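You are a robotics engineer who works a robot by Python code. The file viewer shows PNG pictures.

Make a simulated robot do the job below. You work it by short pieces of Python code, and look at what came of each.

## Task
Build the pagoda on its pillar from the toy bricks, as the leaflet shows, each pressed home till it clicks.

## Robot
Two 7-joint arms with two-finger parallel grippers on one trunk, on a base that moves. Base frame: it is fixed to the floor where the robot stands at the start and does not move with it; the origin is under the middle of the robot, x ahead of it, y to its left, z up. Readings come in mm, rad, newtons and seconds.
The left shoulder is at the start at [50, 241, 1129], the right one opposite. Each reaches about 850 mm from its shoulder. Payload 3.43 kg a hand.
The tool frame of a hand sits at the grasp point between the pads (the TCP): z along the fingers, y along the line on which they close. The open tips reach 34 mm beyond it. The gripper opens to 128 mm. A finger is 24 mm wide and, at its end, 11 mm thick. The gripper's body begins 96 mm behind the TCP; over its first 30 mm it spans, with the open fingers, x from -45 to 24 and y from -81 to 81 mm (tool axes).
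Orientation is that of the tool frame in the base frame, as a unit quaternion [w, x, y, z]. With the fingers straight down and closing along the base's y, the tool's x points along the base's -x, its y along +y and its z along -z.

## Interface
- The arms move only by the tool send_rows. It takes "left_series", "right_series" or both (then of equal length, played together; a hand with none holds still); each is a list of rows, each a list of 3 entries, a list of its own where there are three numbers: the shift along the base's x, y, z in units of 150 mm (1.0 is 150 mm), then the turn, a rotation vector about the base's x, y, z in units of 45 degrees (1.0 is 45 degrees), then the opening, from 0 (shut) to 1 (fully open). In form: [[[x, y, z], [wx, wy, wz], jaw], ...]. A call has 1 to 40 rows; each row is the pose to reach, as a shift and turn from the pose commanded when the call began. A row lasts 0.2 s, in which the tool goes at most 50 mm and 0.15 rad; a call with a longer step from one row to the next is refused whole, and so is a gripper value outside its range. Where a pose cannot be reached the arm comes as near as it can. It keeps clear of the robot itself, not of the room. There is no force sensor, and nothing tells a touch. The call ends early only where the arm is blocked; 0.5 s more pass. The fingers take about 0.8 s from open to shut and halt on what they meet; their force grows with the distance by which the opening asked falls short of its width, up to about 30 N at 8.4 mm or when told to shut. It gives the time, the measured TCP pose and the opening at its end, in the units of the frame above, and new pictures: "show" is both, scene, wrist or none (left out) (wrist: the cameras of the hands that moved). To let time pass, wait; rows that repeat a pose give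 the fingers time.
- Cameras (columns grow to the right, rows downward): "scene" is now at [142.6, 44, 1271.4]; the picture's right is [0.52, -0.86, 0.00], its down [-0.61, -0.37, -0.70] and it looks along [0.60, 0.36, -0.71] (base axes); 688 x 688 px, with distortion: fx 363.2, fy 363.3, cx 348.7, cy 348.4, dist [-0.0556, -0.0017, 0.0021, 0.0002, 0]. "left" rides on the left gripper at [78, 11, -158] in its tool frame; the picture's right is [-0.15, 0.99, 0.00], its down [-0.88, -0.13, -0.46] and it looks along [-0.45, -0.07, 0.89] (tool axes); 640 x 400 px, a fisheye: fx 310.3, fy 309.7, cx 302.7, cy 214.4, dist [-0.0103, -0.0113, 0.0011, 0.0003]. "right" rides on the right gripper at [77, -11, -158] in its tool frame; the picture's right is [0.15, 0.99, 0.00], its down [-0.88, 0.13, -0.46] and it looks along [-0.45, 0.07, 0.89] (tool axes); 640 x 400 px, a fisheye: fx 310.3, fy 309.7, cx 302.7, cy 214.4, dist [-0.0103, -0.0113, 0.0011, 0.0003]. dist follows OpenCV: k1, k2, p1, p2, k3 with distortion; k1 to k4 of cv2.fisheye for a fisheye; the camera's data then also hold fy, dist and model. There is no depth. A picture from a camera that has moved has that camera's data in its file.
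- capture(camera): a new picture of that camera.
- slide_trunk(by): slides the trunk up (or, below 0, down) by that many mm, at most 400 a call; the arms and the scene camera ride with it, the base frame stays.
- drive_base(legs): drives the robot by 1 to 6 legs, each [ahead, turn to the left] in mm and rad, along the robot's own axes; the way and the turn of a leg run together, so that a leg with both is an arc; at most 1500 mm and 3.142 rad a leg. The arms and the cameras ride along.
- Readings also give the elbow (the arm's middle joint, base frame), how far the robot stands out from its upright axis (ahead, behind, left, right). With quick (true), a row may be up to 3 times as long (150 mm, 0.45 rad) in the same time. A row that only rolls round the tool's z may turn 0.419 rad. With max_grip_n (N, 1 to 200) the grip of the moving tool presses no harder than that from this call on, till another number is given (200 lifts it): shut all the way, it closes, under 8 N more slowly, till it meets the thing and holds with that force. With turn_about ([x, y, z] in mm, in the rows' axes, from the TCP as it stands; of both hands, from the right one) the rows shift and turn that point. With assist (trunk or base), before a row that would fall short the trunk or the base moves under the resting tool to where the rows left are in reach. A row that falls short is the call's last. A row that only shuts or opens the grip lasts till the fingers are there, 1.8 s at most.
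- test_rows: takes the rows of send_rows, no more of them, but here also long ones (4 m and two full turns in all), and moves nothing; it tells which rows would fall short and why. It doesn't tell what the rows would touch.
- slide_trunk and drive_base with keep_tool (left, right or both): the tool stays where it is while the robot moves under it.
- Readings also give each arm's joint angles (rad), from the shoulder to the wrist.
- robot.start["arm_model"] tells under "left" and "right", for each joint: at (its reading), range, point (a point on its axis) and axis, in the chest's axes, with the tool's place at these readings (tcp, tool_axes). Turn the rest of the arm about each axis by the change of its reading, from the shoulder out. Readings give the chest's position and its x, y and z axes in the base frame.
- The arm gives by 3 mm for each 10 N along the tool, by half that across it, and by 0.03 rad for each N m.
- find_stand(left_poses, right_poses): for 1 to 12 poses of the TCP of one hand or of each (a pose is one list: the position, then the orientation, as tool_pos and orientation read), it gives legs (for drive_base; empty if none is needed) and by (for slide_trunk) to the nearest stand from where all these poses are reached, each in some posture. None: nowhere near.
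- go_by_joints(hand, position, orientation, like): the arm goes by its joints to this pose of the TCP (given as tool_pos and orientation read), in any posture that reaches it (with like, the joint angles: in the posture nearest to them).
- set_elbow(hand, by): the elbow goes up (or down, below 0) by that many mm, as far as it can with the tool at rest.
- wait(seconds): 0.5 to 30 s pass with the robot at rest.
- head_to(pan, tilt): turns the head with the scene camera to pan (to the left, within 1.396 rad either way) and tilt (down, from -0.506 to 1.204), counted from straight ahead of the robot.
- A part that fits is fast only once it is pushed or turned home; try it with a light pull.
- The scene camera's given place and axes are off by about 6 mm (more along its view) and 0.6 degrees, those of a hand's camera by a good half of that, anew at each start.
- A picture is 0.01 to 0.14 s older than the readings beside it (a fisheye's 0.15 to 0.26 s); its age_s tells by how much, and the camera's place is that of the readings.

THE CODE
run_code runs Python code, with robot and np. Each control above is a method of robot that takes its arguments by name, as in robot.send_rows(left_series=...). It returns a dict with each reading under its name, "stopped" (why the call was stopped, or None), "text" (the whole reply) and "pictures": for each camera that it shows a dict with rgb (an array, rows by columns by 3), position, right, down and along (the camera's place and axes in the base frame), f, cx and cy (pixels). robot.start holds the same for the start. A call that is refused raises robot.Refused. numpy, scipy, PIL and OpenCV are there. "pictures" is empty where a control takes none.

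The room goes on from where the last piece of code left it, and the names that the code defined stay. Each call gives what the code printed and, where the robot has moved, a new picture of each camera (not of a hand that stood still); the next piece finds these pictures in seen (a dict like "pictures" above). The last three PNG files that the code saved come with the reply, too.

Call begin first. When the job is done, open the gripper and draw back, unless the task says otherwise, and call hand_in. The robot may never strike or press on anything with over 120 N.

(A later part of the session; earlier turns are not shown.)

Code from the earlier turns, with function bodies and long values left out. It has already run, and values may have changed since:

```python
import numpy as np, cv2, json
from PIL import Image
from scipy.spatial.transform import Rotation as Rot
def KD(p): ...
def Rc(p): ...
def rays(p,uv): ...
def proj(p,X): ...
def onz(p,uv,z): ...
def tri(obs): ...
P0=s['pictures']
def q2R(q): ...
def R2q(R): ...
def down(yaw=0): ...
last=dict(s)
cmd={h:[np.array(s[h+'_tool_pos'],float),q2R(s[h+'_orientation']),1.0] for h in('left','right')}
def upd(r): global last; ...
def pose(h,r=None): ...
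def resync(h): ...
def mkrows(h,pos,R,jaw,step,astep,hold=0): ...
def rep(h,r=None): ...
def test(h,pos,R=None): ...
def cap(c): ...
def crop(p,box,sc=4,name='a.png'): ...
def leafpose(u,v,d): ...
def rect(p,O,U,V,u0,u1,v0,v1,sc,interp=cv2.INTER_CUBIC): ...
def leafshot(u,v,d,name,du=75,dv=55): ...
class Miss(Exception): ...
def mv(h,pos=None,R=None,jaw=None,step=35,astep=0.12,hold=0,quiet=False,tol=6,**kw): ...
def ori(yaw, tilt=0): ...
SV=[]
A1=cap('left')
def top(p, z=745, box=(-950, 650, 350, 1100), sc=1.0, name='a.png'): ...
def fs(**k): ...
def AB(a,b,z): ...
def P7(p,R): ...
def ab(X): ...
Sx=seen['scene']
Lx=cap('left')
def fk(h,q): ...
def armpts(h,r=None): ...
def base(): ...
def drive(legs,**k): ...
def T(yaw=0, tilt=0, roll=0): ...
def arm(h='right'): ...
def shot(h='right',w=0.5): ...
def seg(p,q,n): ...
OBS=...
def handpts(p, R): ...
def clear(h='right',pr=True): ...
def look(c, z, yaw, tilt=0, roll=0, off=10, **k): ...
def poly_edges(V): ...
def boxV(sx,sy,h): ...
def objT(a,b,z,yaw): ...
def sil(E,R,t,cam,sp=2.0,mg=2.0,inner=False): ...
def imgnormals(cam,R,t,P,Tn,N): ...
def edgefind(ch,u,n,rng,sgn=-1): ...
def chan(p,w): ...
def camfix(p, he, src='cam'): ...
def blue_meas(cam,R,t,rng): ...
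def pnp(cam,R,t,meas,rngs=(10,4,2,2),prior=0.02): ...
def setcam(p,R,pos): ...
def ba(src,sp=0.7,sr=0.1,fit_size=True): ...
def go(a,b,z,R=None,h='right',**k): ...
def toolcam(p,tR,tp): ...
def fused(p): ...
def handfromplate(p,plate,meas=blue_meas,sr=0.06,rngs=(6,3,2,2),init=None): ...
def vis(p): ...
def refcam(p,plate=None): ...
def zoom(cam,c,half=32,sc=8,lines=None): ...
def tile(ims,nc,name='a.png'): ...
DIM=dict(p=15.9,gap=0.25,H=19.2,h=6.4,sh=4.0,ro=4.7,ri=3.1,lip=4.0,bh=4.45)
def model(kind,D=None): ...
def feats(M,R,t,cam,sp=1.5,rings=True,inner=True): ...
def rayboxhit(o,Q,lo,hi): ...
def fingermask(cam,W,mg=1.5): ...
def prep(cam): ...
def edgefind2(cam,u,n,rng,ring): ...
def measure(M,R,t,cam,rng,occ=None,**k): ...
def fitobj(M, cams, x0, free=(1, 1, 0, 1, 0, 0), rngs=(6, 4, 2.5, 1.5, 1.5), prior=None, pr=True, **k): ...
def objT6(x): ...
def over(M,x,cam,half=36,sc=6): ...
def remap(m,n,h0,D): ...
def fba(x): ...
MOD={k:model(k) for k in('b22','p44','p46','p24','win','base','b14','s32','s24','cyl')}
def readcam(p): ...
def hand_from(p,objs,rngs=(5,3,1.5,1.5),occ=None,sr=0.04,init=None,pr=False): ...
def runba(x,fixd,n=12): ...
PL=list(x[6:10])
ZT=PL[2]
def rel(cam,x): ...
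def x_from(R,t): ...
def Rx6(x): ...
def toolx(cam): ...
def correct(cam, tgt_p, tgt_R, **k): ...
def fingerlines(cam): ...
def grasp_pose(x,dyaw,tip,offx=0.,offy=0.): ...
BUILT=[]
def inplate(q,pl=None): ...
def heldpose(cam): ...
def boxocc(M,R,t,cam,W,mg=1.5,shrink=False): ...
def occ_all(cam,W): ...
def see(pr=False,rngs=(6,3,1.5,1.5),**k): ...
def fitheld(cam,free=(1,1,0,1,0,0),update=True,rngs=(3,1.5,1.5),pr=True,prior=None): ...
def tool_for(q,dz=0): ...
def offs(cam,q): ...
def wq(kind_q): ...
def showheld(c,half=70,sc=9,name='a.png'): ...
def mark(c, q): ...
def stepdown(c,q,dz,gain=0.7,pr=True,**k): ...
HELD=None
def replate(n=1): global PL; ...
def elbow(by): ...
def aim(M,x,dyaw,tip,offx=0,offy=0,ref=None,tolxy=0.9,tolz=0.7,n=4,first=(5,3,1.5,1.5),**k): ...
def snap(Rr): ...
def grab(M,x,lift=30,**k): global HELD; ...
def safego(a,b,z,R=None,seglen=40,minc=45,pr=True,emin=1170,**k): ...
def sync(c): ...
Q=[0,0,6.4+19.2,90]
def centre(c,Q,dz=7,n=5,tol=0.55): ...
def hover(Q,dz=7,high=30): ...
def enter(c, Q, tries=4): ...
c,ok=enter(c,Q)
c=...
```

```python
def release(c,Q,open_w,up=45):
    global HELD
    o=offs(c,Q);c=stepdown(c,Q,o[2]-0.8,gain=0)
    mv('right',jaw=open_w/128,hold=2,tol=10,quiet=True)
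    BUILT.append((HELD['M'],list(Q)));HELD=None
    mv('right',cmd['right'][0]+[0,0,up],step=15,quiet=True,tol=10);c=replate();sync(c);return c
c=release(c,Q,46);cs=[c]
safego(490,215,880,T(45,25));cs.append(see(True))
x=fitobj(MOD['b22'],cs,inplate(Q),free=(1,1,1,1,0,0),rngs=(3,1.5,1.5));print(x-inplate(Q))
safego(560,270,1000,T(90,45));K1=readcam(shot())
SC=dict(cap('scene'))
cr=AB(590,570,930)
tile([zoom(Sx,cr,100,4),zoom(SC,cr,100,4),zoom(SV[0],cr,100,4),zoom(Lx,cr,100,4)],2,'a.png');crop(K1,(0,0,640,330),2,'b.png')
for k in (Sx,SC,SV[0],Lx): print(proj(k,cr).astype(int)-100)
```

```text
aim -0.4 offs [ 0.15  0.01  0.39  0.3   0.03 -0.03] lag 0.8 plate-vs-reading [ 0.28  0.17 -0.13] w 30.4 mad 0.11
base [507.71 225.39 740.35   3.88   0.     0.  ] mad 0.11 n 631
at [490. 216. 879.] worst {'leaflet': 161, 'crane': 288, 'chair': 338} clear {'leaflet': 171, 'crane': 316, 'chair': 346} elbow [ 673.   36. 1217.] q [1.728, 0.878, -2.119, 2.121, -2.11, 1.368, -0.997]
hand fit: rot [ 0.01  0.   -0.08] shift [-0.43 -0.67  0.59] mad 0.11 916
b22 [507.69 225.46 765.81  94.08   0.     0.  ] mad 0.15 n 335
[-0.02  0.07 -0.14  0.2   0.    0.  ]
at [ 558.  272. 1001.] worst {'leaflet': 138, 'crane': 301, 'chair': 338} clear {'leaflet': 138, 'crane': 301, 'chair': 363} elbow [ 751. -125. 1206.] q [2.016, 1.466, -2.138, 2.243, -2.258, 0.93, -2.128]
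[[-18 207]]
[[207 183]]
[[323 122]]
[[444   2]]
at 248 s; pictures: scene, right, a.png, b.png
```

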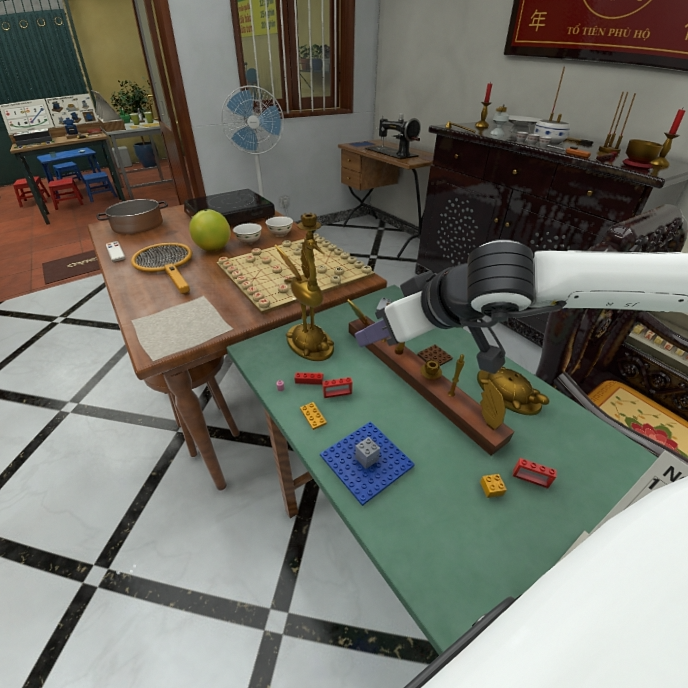

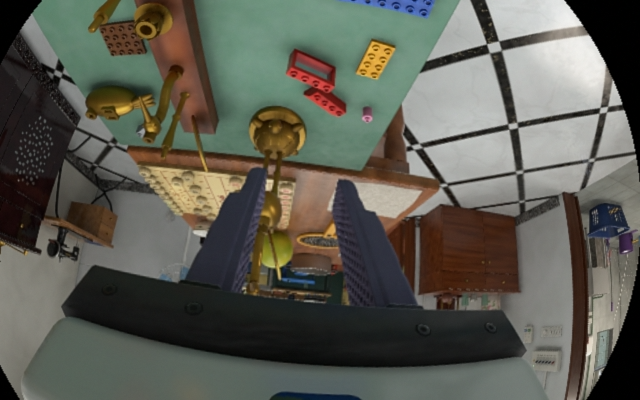

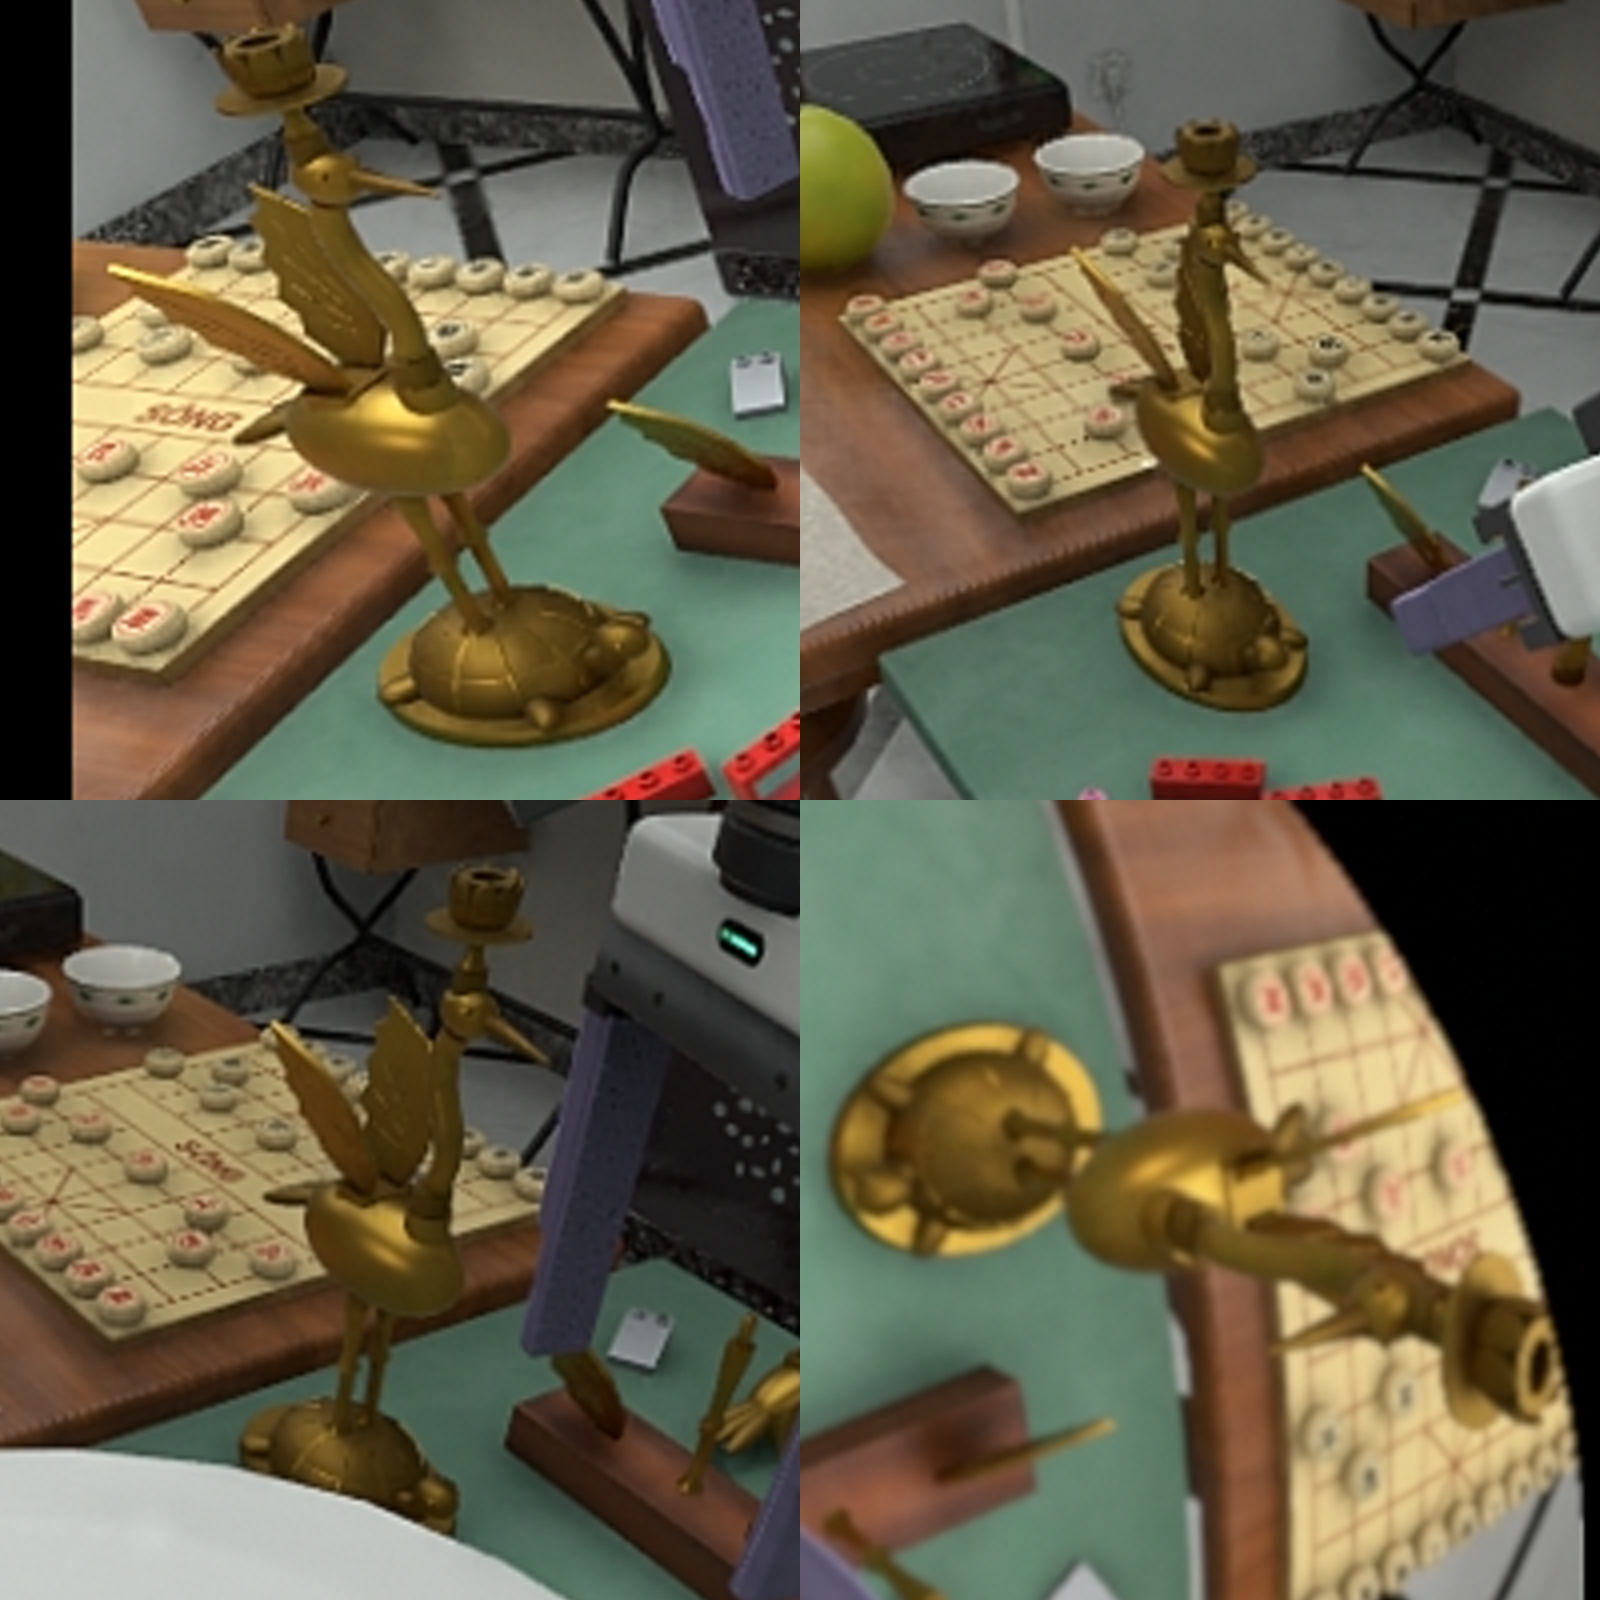

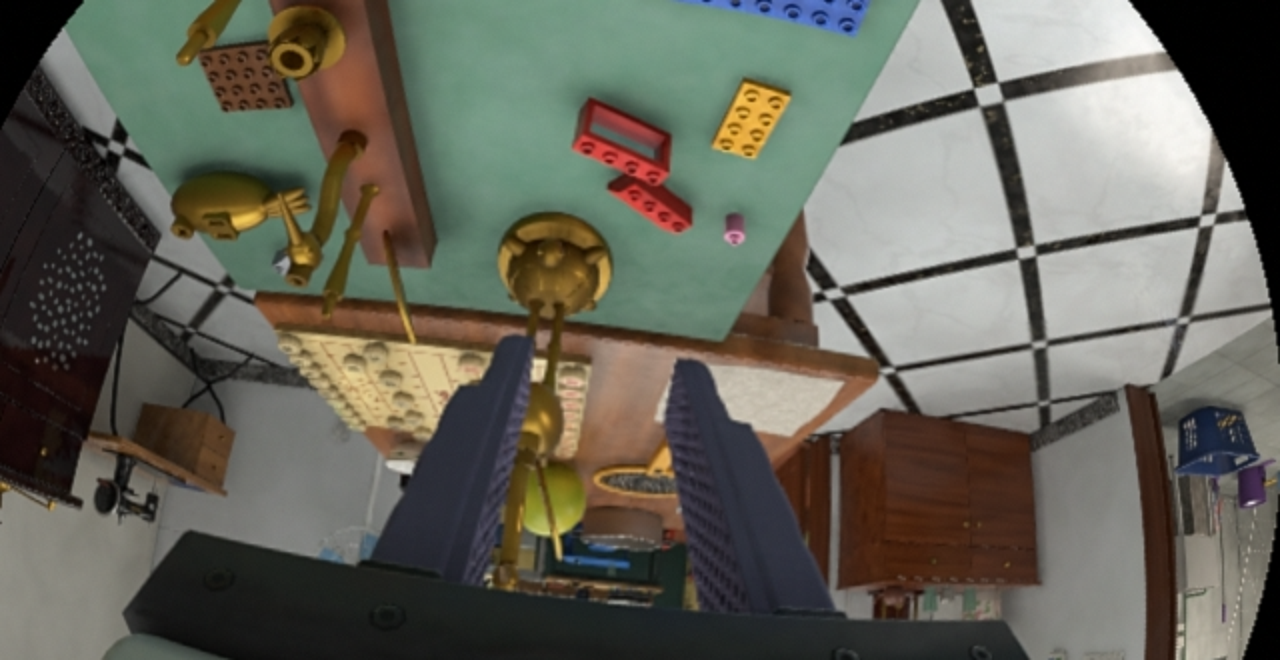

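```python
Z4={'x':(Sx,(-18,207),(0,0)),'c':(SC,(207,183),(800,0)),'v':(SV[0],(323,122),(0,800)),'l':(Lx,(444,2),(800,800))}
def t4(**k):
    obs=[(Z4[n][0],np.array(Z4[n][1])-0.5+(np.array(uv)-Z4[n][2])/4) for n,uv in k.items()];X,r=tri(obs);return ab(X).round(),np.abs(r).max()
KP={}
for nm,k in dict(top=dict(x=(262,42),c=(1207,131),v=(487,878),l=(1540,1362)),beak=dict(x=(441,195),c=(1268,286),v=(548,1062),l=(1275,1352)),head=dict(x=(325,180),c=(1212,243),v=(466,1012),l=(1385,1303)),
  wing1=dict(x=(110,268),c=(1076,249),v=(273,1023),l=(1465,1098)),wing2=dict(x=(250,186),v=(393,995),c=(1198,218)),body=dict(x=(400,440),c=(1198,440),v=(385,1255),l=(1170,1190)),tail=dict(x=(235,440),v=(266,1197),c=(1110,392)),rackwing=dict(x=(610,403),c=(1364,466),l=(1113,1422))).items():
    KP[nm],e=t4(**k);print(nm,KP[nm],e)
# rack parts: K1 (2x crop), A1 (2x crop) and first scene picture
for nm,a_,b_,c_ in [('leg1 top',(183,58),(700,107),(887,150)),('cup',(288,60),(765,45),(775,248)),('head',(298,277),(947,45),(572,100)),('leg2 top',(328,315),(1005,28),None),('wing',(413,342),None,(288,152)),('body neck',(180,230),(995,178),(615,62)),('beak',(280,196),(865,48),(680,145))]:
    obs=[(K1,np.array(a_)/2-0.25)]
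    if b_: obs.append((A1,np.array(b_)/2-0.25))
    if c_: obs.append((P0['scene'],np.array(c_)/4+[100,220]-0.4))
    X,r=tri(obs);KP['r_'+nm]=ab(X).round();print(nm,ab(X).round(),np.abs(r).max())
print(ab(onz(K1,np.array([(350,143),(369,188),(388,233),(430,266),(367,262)])/2,765)).round())
print(ab(tri([(A1,(318,69)),(P0['scene'],(350,271))])[0]))
```

```text
top [ 589.  548. 1093.] 3.2
beak [ 593.  500. 1030.] 2.8
head [ 590.  549. 1035.] 2.6
wing1 [ 554.  644. 1007.] 3.0
wing2 [ 637.  653. 1003.] 3.0
body [589. 580. 903.] 3.2
tail [571. 660. 905.] 3.1
rackwing [694. 564. 859.] 1.3
leg1 top [741. 236. 884.] 1.4
cup [741. 302. 812.] 0.5
head [739. 408. 887.] 1.5
leg2 top [734. 458. 885.] 1.0
wing [701. 569. 851.] 1.4
body neck [926. 496. 798.] 0.8
beak [739. 352. 869.] 2.4
[[746. 421. 765.]
 [741. 473. 765.]
 [737. 534. 765.]
 [706. 582. 765.]
 [768. 585. 765.]]
[769.76 187.04 840.82]
at 248 s; pictures: none, as the robot has not moved
```

```python
def cap_(p,q,r,n=8): return np.c_[seg(p,q,n),np.full(n,r)]
OB={'leaflet':np.c_[OBS['leaflet'],np.zeros(len(OBS['leaflet']))],
 'chair':np.c_[OBS['chair'],np.full(len(OBS['chair']),25)],
 'crane':np.vstack([cap_([590,549,1035],[593,500,1030],7),cap_([590,549,1035],[589,548,1085],16),cap_([589,548,1070],[589,548,1072],28,2),cap_([590,549,1035],[589,560,930],14),cap_([589,565,903],[585,610,903],35),cap_([585,610,903],[571,660,905],15),
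    cap_([580,600,940],[554,644,1000],25),cap_([600,600,940],[637,653,1000],25),cap_([595,600,780],[589,590,880],22),cap_([599,575,745],[599,620,745],55,3)]),
 'rack':np.vstack([cap_([741,236,765],[741,236,884],7),cap_([741,302,770],[741,302,800],24,3),cap_([746,421,765],[739,408,880],14),cap_([739,408,872],[739,352,869],6),cap_([741,473,765],[734,458,885],7),cap_([737,534,765],[697,567,855],18),cap_([750,130,780],[770,180,835],25),
    cap_([840,510,765],[930,505,775],32),cap_([890,170,750],[890,200,750],55,3),cap_([905,105,775],[905,106,776],18,2)])}
def handpts(p,R,w=60):
    L=[([x,y,z],20) for x in(-27,6) for y in(-85,-55,-25,25,55,85) for z in(-116,-145)]+[([0,0,z],48) for z in(-175,-205)]+[([0,0,-236],62)]+[([88,-11,-178],36)]
    L+=[([0,sg*(w/2+8),z],14) for sg in(1,-1) for z in(20,0,-25,-50,-75)]
    return np.array([p+R.apply(c) for c,_ in L]),np.array([r for _,r in L])
def dists(C,rr): return {k:int((np.linalg.norm(C[:,None]-O[None,:,:3],axis=2)-rr[:,None]-O[None,:,3]).min()) for k,O in OB.items()}
def clear(h='right',pr=True):
    pts,tcp=armpts(h);c,rr=handpts(*pose(h),last[h+'_width'])
    A=np.vstack([seg(pts[1],pts[3],10),seg(pts[3],pts[5],10)]);ra=np.r_[[60]*9,68,68,[50]*9]
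    out=dists(ab(np.vstack([A,c])),np.r_[ra,rr])
    if pr: print('clear',out,'elbow',ab(pts[3]).round(),'q',last[h+'_joint angles'])
    return out
def hclear(a,b,z,R,w=50):
    c,rr=handpts(AB(a,b,z),R,w);return dists(ab(c),rr)
print('slope',hclear(865,623,781,T(30)),'p44',hclear(831,369,775,T(180),80),hclear(831,369,775,T(0),80),'pink',hclear(456,483,781,T(0),30),hclear(456,483,781,T(90),30))
print('red',hclear(525,470,781,T(-130+180),80),hclear(525,470,781,T(-130),80),'win',hclear(560,412,790,T(-115+180),80))
safego(560,240,1030,T(30,0))
safego(790,0,1050,T(30,0),emin=1200)
print(last['text'])
```

```text
slope {'leaflet': 641, 'chair': 354, 'crane': 121, 'rack': 41} p44 {'leaflet': 388, 'chair': 180, 'crane': 187, 'rack': 33} {'leaflet': 395, 'chair': 166, 'crane': 177, 'rack': 38} pink {'leaflet': 491, 'chair': 553, 'crane': 50, 'rack': 180} {'leaflet': 484, 'chair': 537, 'crane': 18, 'rack': 133}
red {'leaflet': 482, 'chair': 459, 'crane': 6, 'rack': 101} {'leaflet': 473, 'chair': 463, 'crane': -29, 'rack': 109} win {'leaflet': 404, 'chair': 405, 'crane': 25, 'rack': 60}
at [ 560.  239. 1030.] worst {'leaflet': 154, 'chair': 328, 'crane': 188, 'rack': 165} clear {'leaflet': 186, 'chair': 334, 'crane': 188, 'rack': 188} elbow [ 705.  -24. 1266.] q [2.068, 1.061, -1.998, 1.693, -1.333, 1.553, -1.524]
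at [ 789.   -0. 1049.] worst {'leaflet': 106, 'chair': 243, 'crane': 207, 'rack': 160} clear {'leaflet': 128, 'chair': 243, 'crane': 442, 'rack': 208} elbow [ 716. -291. 1283.] q [0.988, 2.121, -0.986, 1.854, -1.267, 1.557, -2.288]
clock: 262.3
left_tool_pos: [-39.2, 41.7, 1139.4]
left_orientation: [0.002, 0.792, -0.611, 0.002]
left_width: 127.9
left_joint angles: [-0.23, 2.201, 0.829, 2.297, 2.37, -1.51, 1.04]
left_elbow: [-243.9, -178.0, 1380.2]
right_tool_pos: [762.5, 203.9, 1049.1]
right_orientation: [-0.002, -0.385, 0.923, 0.001]
right_width: 45.5
right_joint angles: [0.988, 2.121, -0.986, 1.854, -1.267, 1.557, -2.288]
right_elbow: [768.5, -95.1, 1285.1]
right joints allow a turn about the tool's z of: [5.76, -0.698]
trunk travel left (down, up): [-362.0, 39.0]
robot x, y, heading: [250.6, -160.3, 1.83]
stands out: [318.0, 280.0, 552.0, 641.0]
chest position: [252.6, -161.1, 1192.8]
chest axes: [[-0.2531, 0.9674, 0.0001], [-0.9674, -0.2531, 0.0], [0.0001, -0.0001, 1.0]]
head pan, tilt: [-0.6, 0.698]
at 262 s; pictures: scene, right
```

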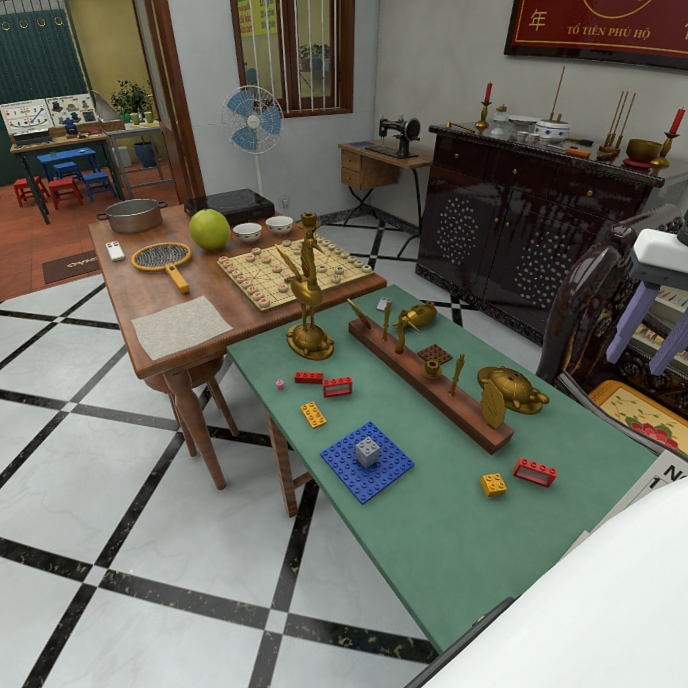

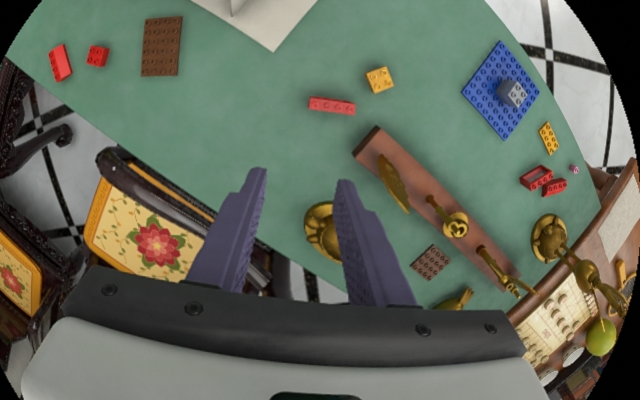

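```python
drive([[250,0]]);assert not last['stopped'];clear()
drive([[230,0]]);clear()
sync(readcam(shot()))
test('right',AB(865,623,781),T(30))
```

```text
base(a,b),heading (array([205.63,  25.96]), np.float64(89.56479761137524)) None []
clear {'leaflet': 213, 'chair': 156, 'crane': 240, 'rack': 135} elbow [ 718.  -39. 1284.] q [0.986, 2.121, -0.984, 1.855, -1.269, 1.559, -2.285]
base(a,b),heading (array([204.79, 263.16]), np.float64(89.50750183186216)) None []
clear {'leaflet': 331, 'chair': 270, 'crane': 135, 'rack': 137} elbow [ 719.  186. 1285.] q [0.986, 2.121, -0.984, 1.855, -1.269, 1.559, -2.285]
every row is in reach
at 267 s; pictures: scene, right, left
```

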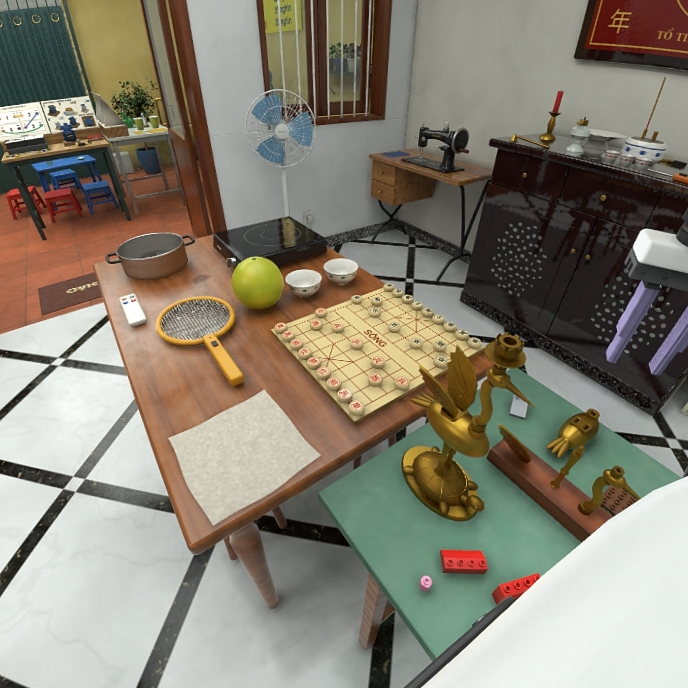

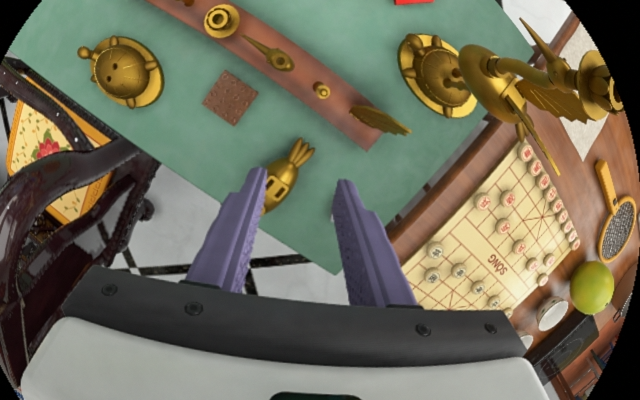

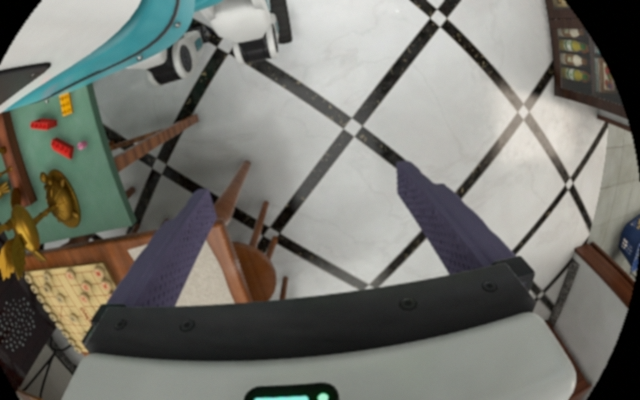

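```python
def armclear():
    pts,tcp=armpts('right');A=np.vstack([seg(pts[1],pts[3],10),seg(pts[3],pts[5],10)[:7]]);return dists(ab(A),np.r_[[60]*9,68,68,[50]*6])
def safego(a,b,z,R=None,seglen=40,minc=30,pr=True,emin=1190,**k):
    p0,R0=cmd['right'][0].copy(),cmd['right'][1];R=R0 if R is None else R;p1=AB(a,b,z);w=(R*R0.inv()).as_rotvec()
    n=max(1,int(np.ceil(np.linalg.norm(p1-p0)/seglen)),int(np.ceil(np.linalg.norm(w)/0.35)));worst={}
    way=[(p0+(p1-p0)*i/n,Rot.from_rotvec(w*i/n)*R0) for i in range(1,n+1)]
    wd=max(last['right_width'],128*k.get('jaw',0))
    for p,Ri in way:
        d=hclear(*ab(p),Ri,wd)
        if min(d.values())<minc: raise Miss('planned way too near %s %s'%(ab(p),d))
    for p,Ri in way:
        mv('right',p,Ri,quiet=True,tol=9,**k);cl=clear(pr=False)
        for kk,v in cl.items(): worst[kk]=min(worst.get(kk,999),v)
        ez=armpts('right')[0][3][2]
        if ez<emin and min(armclear().values())<130:
            upd(robot.set_elbow(hand='right',by=float(emin+50-ez)))
        if min(armclear().values())<50: clear();raise Miss('too near')
    if pr: print('at',ab(pose('right')[0]).round(),'worst',worst,'arm',armclear(),'elbow',ab(armpts('right')[0][3]).round(),last['right_joint angles'])
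safego(865,560,1020,T(30),jaw=54/128)
safego(875,628,880,T(30))
c=readcam(shot());xs=fitobj(MOD['s32'],[c],[865,622,ZT,30],rngs=(9,6,4,2.5,1.5,1.5))
Image.fromarray(over(MOD['s32'],xs,c,60,9)).save('a.png')
```

```text
at [ 865.  562. 1019.] worst {'leaflet': 346, 'chair': 245, 'crane': 155, 'rack': 149} arm {'leaflet': 379, 'chair': 245, 'crane': 197, 'rack': 274} elbow [ 755.  283. 1230.] [0.852, 1.744, -0.799, 1.391, -1.464, 1.653, -2.407]
at [874. 628. 878.] worst {'leaflet': 386, 'chair': 244, 'crane': 131, 'rack': 79} arm {'leaflet': 407, 'chair': 258, 'crane': 150, 'rack': 200} elbow [ 752.  356. 1157.] [0.763, 1.417, -0.867, 1.108, -1.625, 1.436, -2.45]
s32 [862.53 618.69 740.35  31.03   0.     0.  ] mad 0.24 n 155
at 274 s; pictures: scene, right, a.png
```

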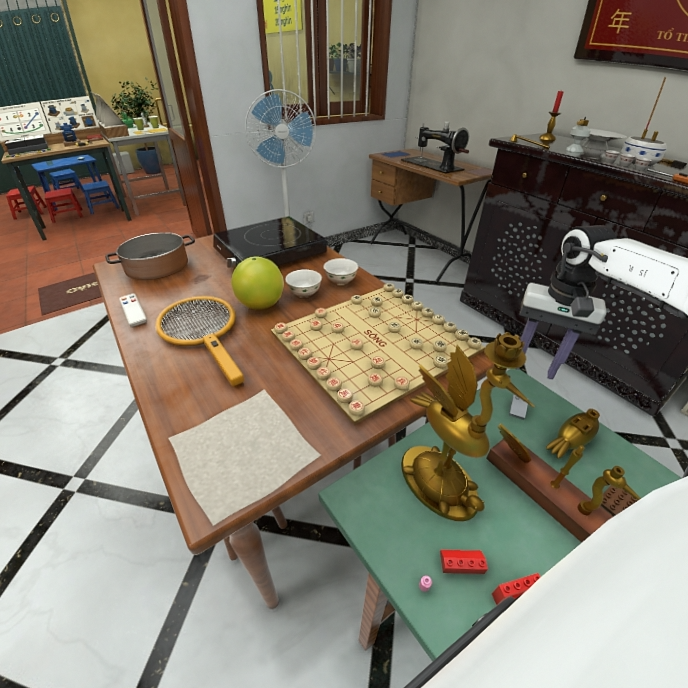

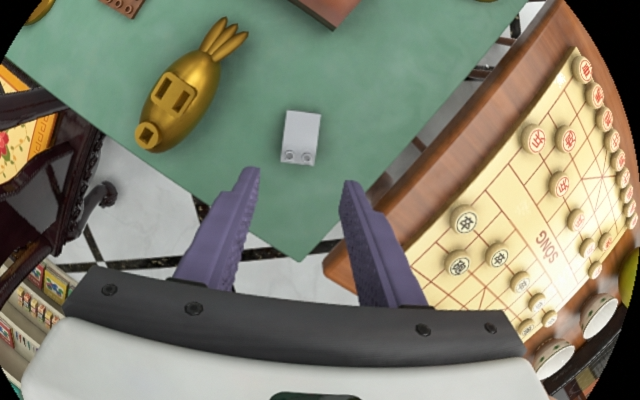

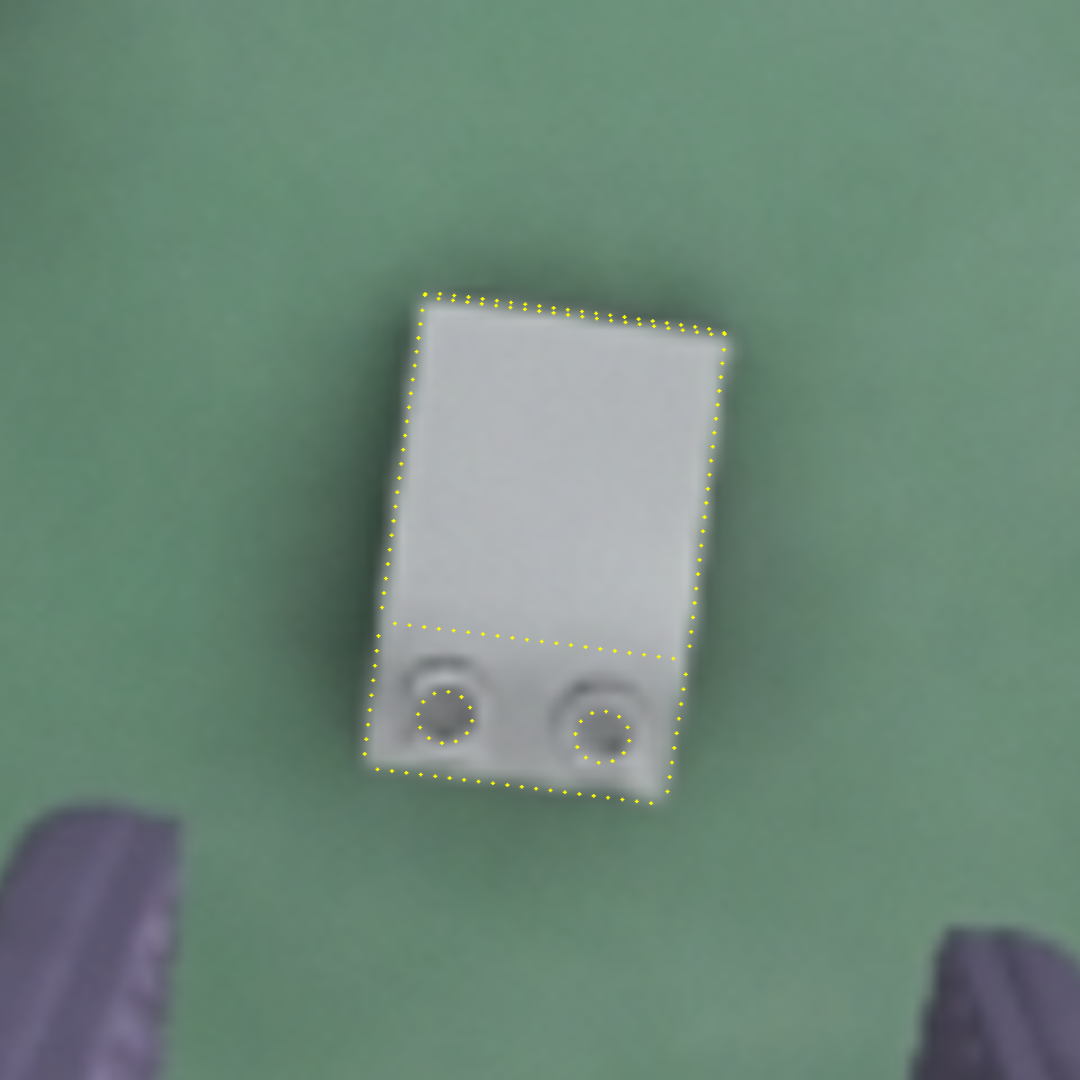

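```python
def grab(M,x,lift=30,zb=0.5,**k):
    global HELD
    mv('right',jaw=0.0,hold=1,quiet=True,tol=9,**k);c=readcam(shot());print('width',c['w'])
    x=fitobj(M,[c],x,free=(1,1,0,M['kind']!='cyl',0,0),rngs=(3,1.5,1.5));r=rel(c,x);HELD=dict(M=M,rel=(r[0],r[1]-[0,0,zb]));print('  rel',r[1])
    mv('right',cmd['right'][0]+[0,0,lift],quiet=True,step=10,tol=9);c=readcam(shot());print('width',c['w'])
    fitheld(c,(1,1,1,M['kind']!='cyl',1,1),False)
    HELD['rel']=(snap(HELD['rel'][0]),HELD['rel'][1]);xh=fitheld(c,(1,1,0,0,0,0))
    Image.fromarray(over(M,xh,c,80,7)).save('a.png');return c
sync(c);gp,gR=grasp_pose(xs,0,32,3);safego(*ab(gp),gR,seglen=30)
xs,c=aim(MOD['s32'],xs,0,30,3,tolxy=1.5,tolz=3)
xs,c=aim(MOD['s32'],xs,0,7,3);clear()
c=grab(MOD['s32'],xs)
```

```text
at [865. 620. 809.] worst {'leaflet': 404, 'chair': 258, 'crane': 120, 'rack': 38} arm {'leaflet': 404, 'chair': 259, 'crane': 144, 'rack': 163} elbow [ 749.  357. 1140.] [0.627, 1.377, -0.922, 1.098, -1.585, 1.243, -2.463]
 obj [862.91 619.04 740.35  30.88] to go [ 1.    0.23 -3.35] [-0.21  0.11 -0.36]
 obj [863.1  618.4  740.35  31.07] to go [-1.15 -0.42 -1.31] [ 0.23 -0.2   0.31]
 obj [863.09 618.49 740.35  30.93] to go [ -1.19  -0.21 -24.3 ] [ 0.23 -0.2   0.16]
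 obj [862.51 617.95 740.35  30.98] to go [-0.03  0.21  0.69] [-0.16  0.12  0.21]
clear {'leaflet': 406, 'chair': 265, 'crane': 124, 'rack': 36} elbow [ 745.  365. 1125.] q [0.606, 1.323, -0.932, 1.031, -1.59, 1.197, -2.48]
width 30.6
s32 [862.65 617.85 740.35  31.03   0.     0.  ] mad 0.55 n 102
  rel [ 3.02  0.4  40.3 ]
width 30.6
  in hand [ 1.64  1.59 43.07] turn vs before [-2.69 -2.91 -0.7 ]
  in hand [ 3.22  0.35 39.8 ] turn vs before [ 0.  0. -0.]
at 283 s; pictures: scene, right, a.png
```

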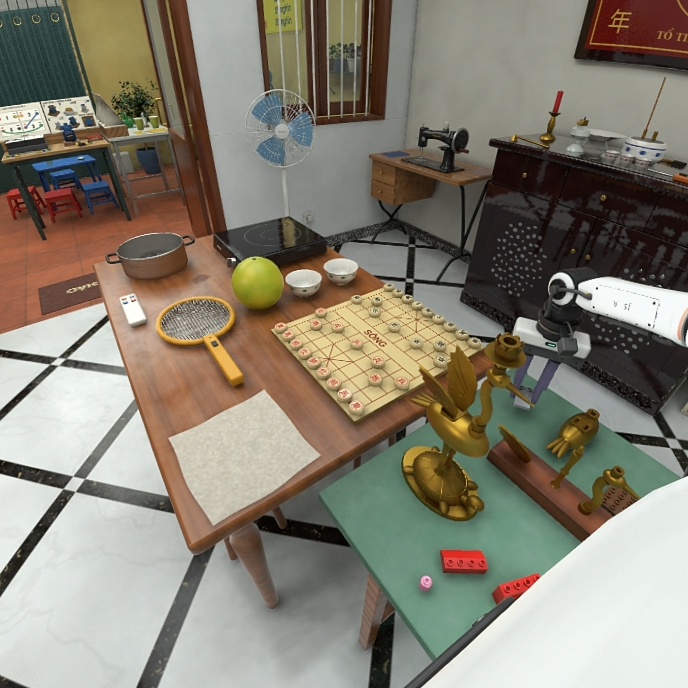

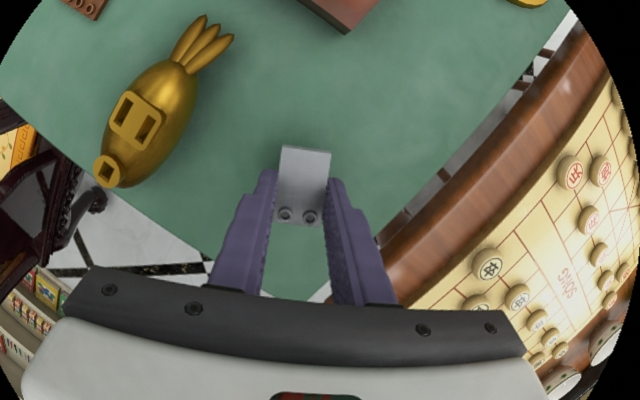

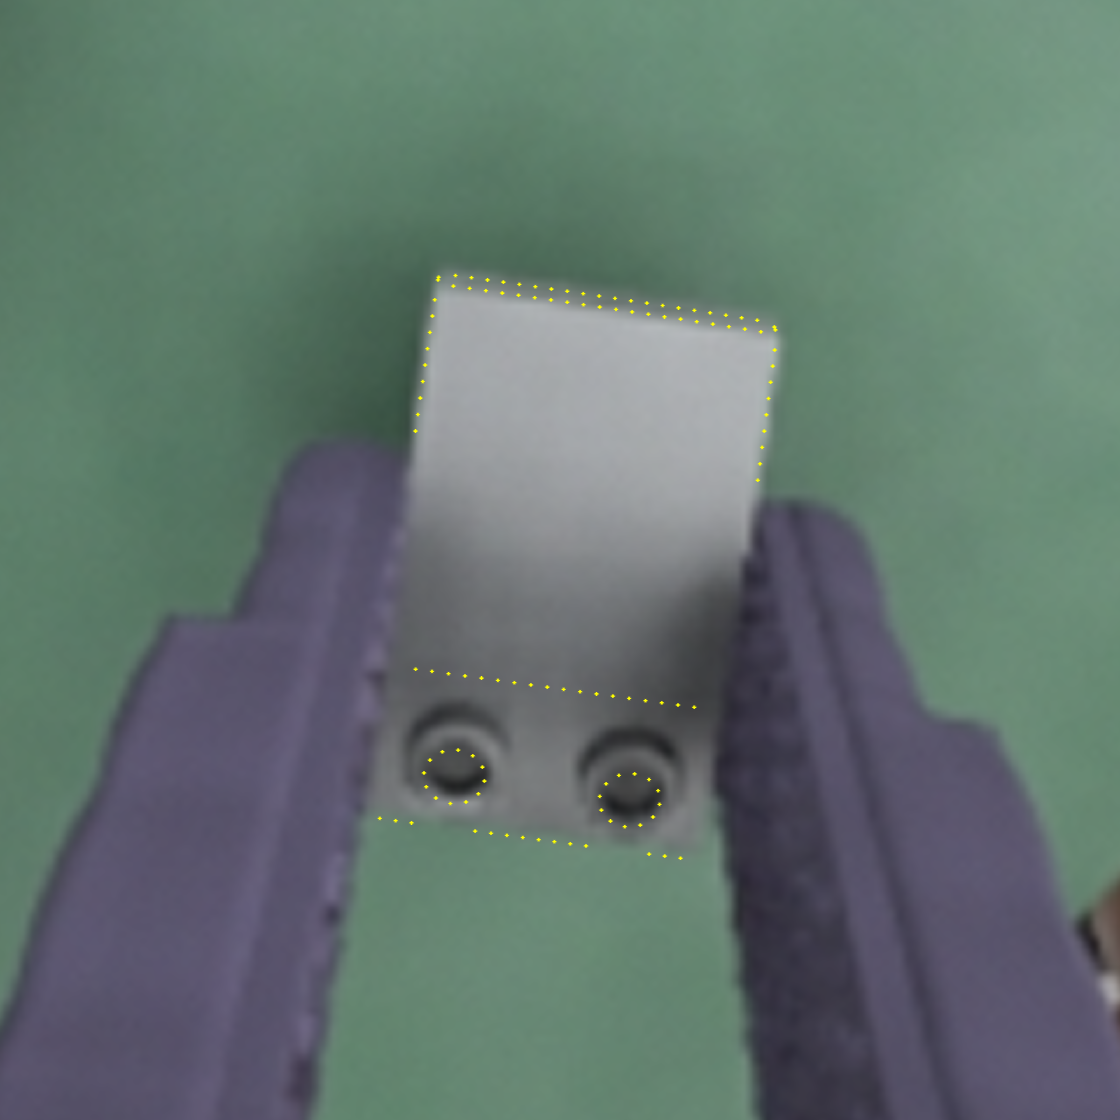

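```python
for lip in (4,5,5.7,6.4,7.2):
    M=model('s32',dict(DIM,lip=lip));print(lip,end=' ');x=fitobj(M,[c],x_from(*heldpose(c)),free=(1,1,0,0,0,0),rngs=(2,1.2,1.2));print('    ',rel(c,x)[1])
DIM['lip']=6.4;MOD['s32']=model('s32');MOD['s24']=model('s24');HELD['M']=MOD['s32']
safego(865,620,900,T(30),seglen=30)
safego(850,540,1030,T(20))
safego(790,480,1050,T(10))
print(last['stands out'])
```

```text
4 s32 [862.52 617.95 771.32  30.77   0.25  -0.05] mad 0.31 n 87
     [ 3.69  0.32 39.8 ]
5 s32 [862.53 617.97 771.32  30.77   0.25  -0.05] mad 0.25 n 96
     [ 3.68  0.33 39.8 ]
5.7 s32 [862.53 617.95 771.32  30.77   0.25  -0.05] mad 0.22 n 96
     [ 3.69  0.32 39.8 ]
6.4 s32 [862.5  617.89 771.32  30.77   0.25  -0.05] mad 0.16 n 96
     [ 3.75  0.28 39.8 ]
7.2 s32 [862.42 617.83 771.32  30.77   0.25  -0.05] mad 0.15 n 94
     [ 3.85  0.27 39.8 ]
at [866. 620. 902.] worst {'leaflet': 401, 'chair': 251, 'crane': 121, 'rack': 55} arm {'leaflet': 401, 'chair': 251, 'crane': 161, 'rack': 218} elbow [ 756.  341. 1172.] [0.737, 1.487, -0.836, 1.215, -1.595, 1.454, -2.407]
at [ 850.  538. 1030.] worst {'leaflet': 370, 'chair': 245, 'crane': 140, 'rack': 116} arm {'leaflet': 370, 'chair': 257, 'crane': 206, 'rack': 297} elbow [ 746.  256. 1257.] [0.799, 1.881, -0.815, 1.517, -1.356, 1.588, -2.211]
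at [ 793.  480. 1050.] worst {'leaflet': 338, 'chair': 264, 'crane': 153, 'rack': 137} arm {'leaflet': 338, 'chair': 292, 'crane': 216, 'rack': 326} elbow [ 715.  187. 1294.] [0.942, 2.142, -0.97, 1.873, -1.246, 1.518, -1.936]
[319.0, 280.0, 552.0, 630.0]
at 291 s; pictures: scene, right
```

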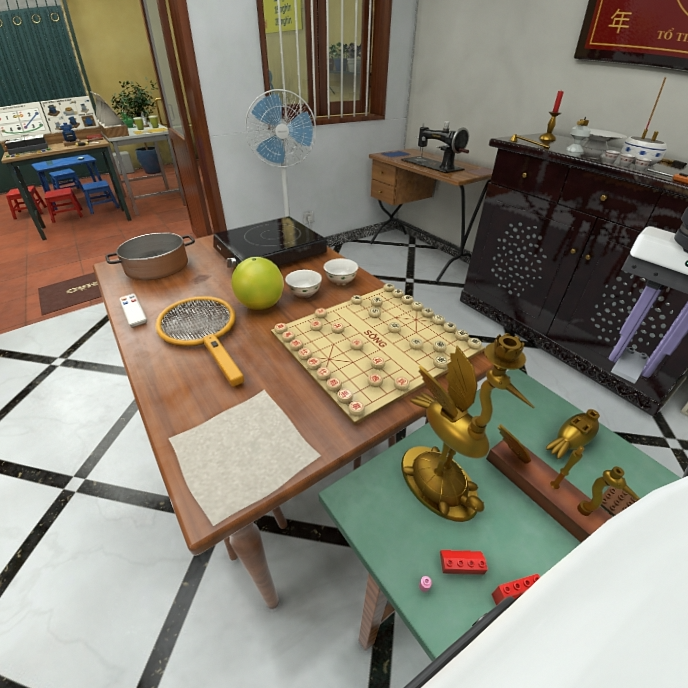

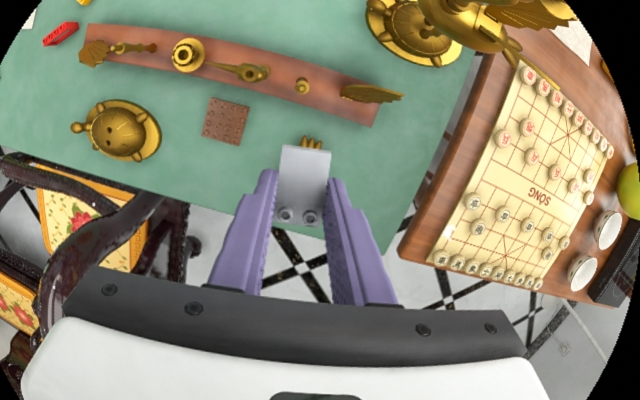

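```python
drive([[-385,0]]);assert not last['stopped'];sync(readcam(shot()));clear()
safego(600,210,960,T(3.8))
safego(500,224,870,T(3.8))
c=readcam(shot());xp=fitobj(MOD['base'],[c],PL,rngs=(9,6,3,1.5,1.5),occ=occ_all,sp=2);print(PL)
PL=list(xp[:4]);c=see(True);showheld(c,110,6)
```

```text
base(a,b),heading (array([ 201.67, -129.82]), np.float64(89.0491355957575)) None []
clear {'leaflet': 180, 'chair': 207, 'crane': 371, 'rack': 169} elbow [ 709. -207. 1294.] q [0.941, 2.14, -0.969, 1.871, -1.248, 1.52, -1.937]
at [598. 212. 961.] worst {'leaflet': 115, 'chair': 226, 'crane': 182, 'rack': 106} arm {'leaflet': 149, 'chair': 292, 'crane': 358, 'rack': 292} elbow [ 750.  -46. 1214.] [2.218, 1.475, -2.251, 2.112, -1.541, 1.511, -1.042]
at [498. 226. 867.] worst {'leaflet': 152, 'chair': 275, 'crane': 167, 'rack': 152} arm {'leaflet': 178, 'chair': 276, 'crane': 292, 'rack': 260} elbow [ 717.   58. 1219.] [1.838, 1.121, -2.199, 2.14, -1.686, 1.187, -0.651]
base [508.89 225.16 740.35   3.9    0.     0.  ] mad 0.12 n 471
[np.float64(507.7061458185246), np.float64(225.39437713206195), np.float64(740.353990397232), np.float64(3.884908419825623)]
hand fit: rot [ 0.01  0.   -0.01] shift [ 0.12 -0.21  0.37] mad 0.11 467
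at 306 s; pictures: scene, right, left, a.png
```

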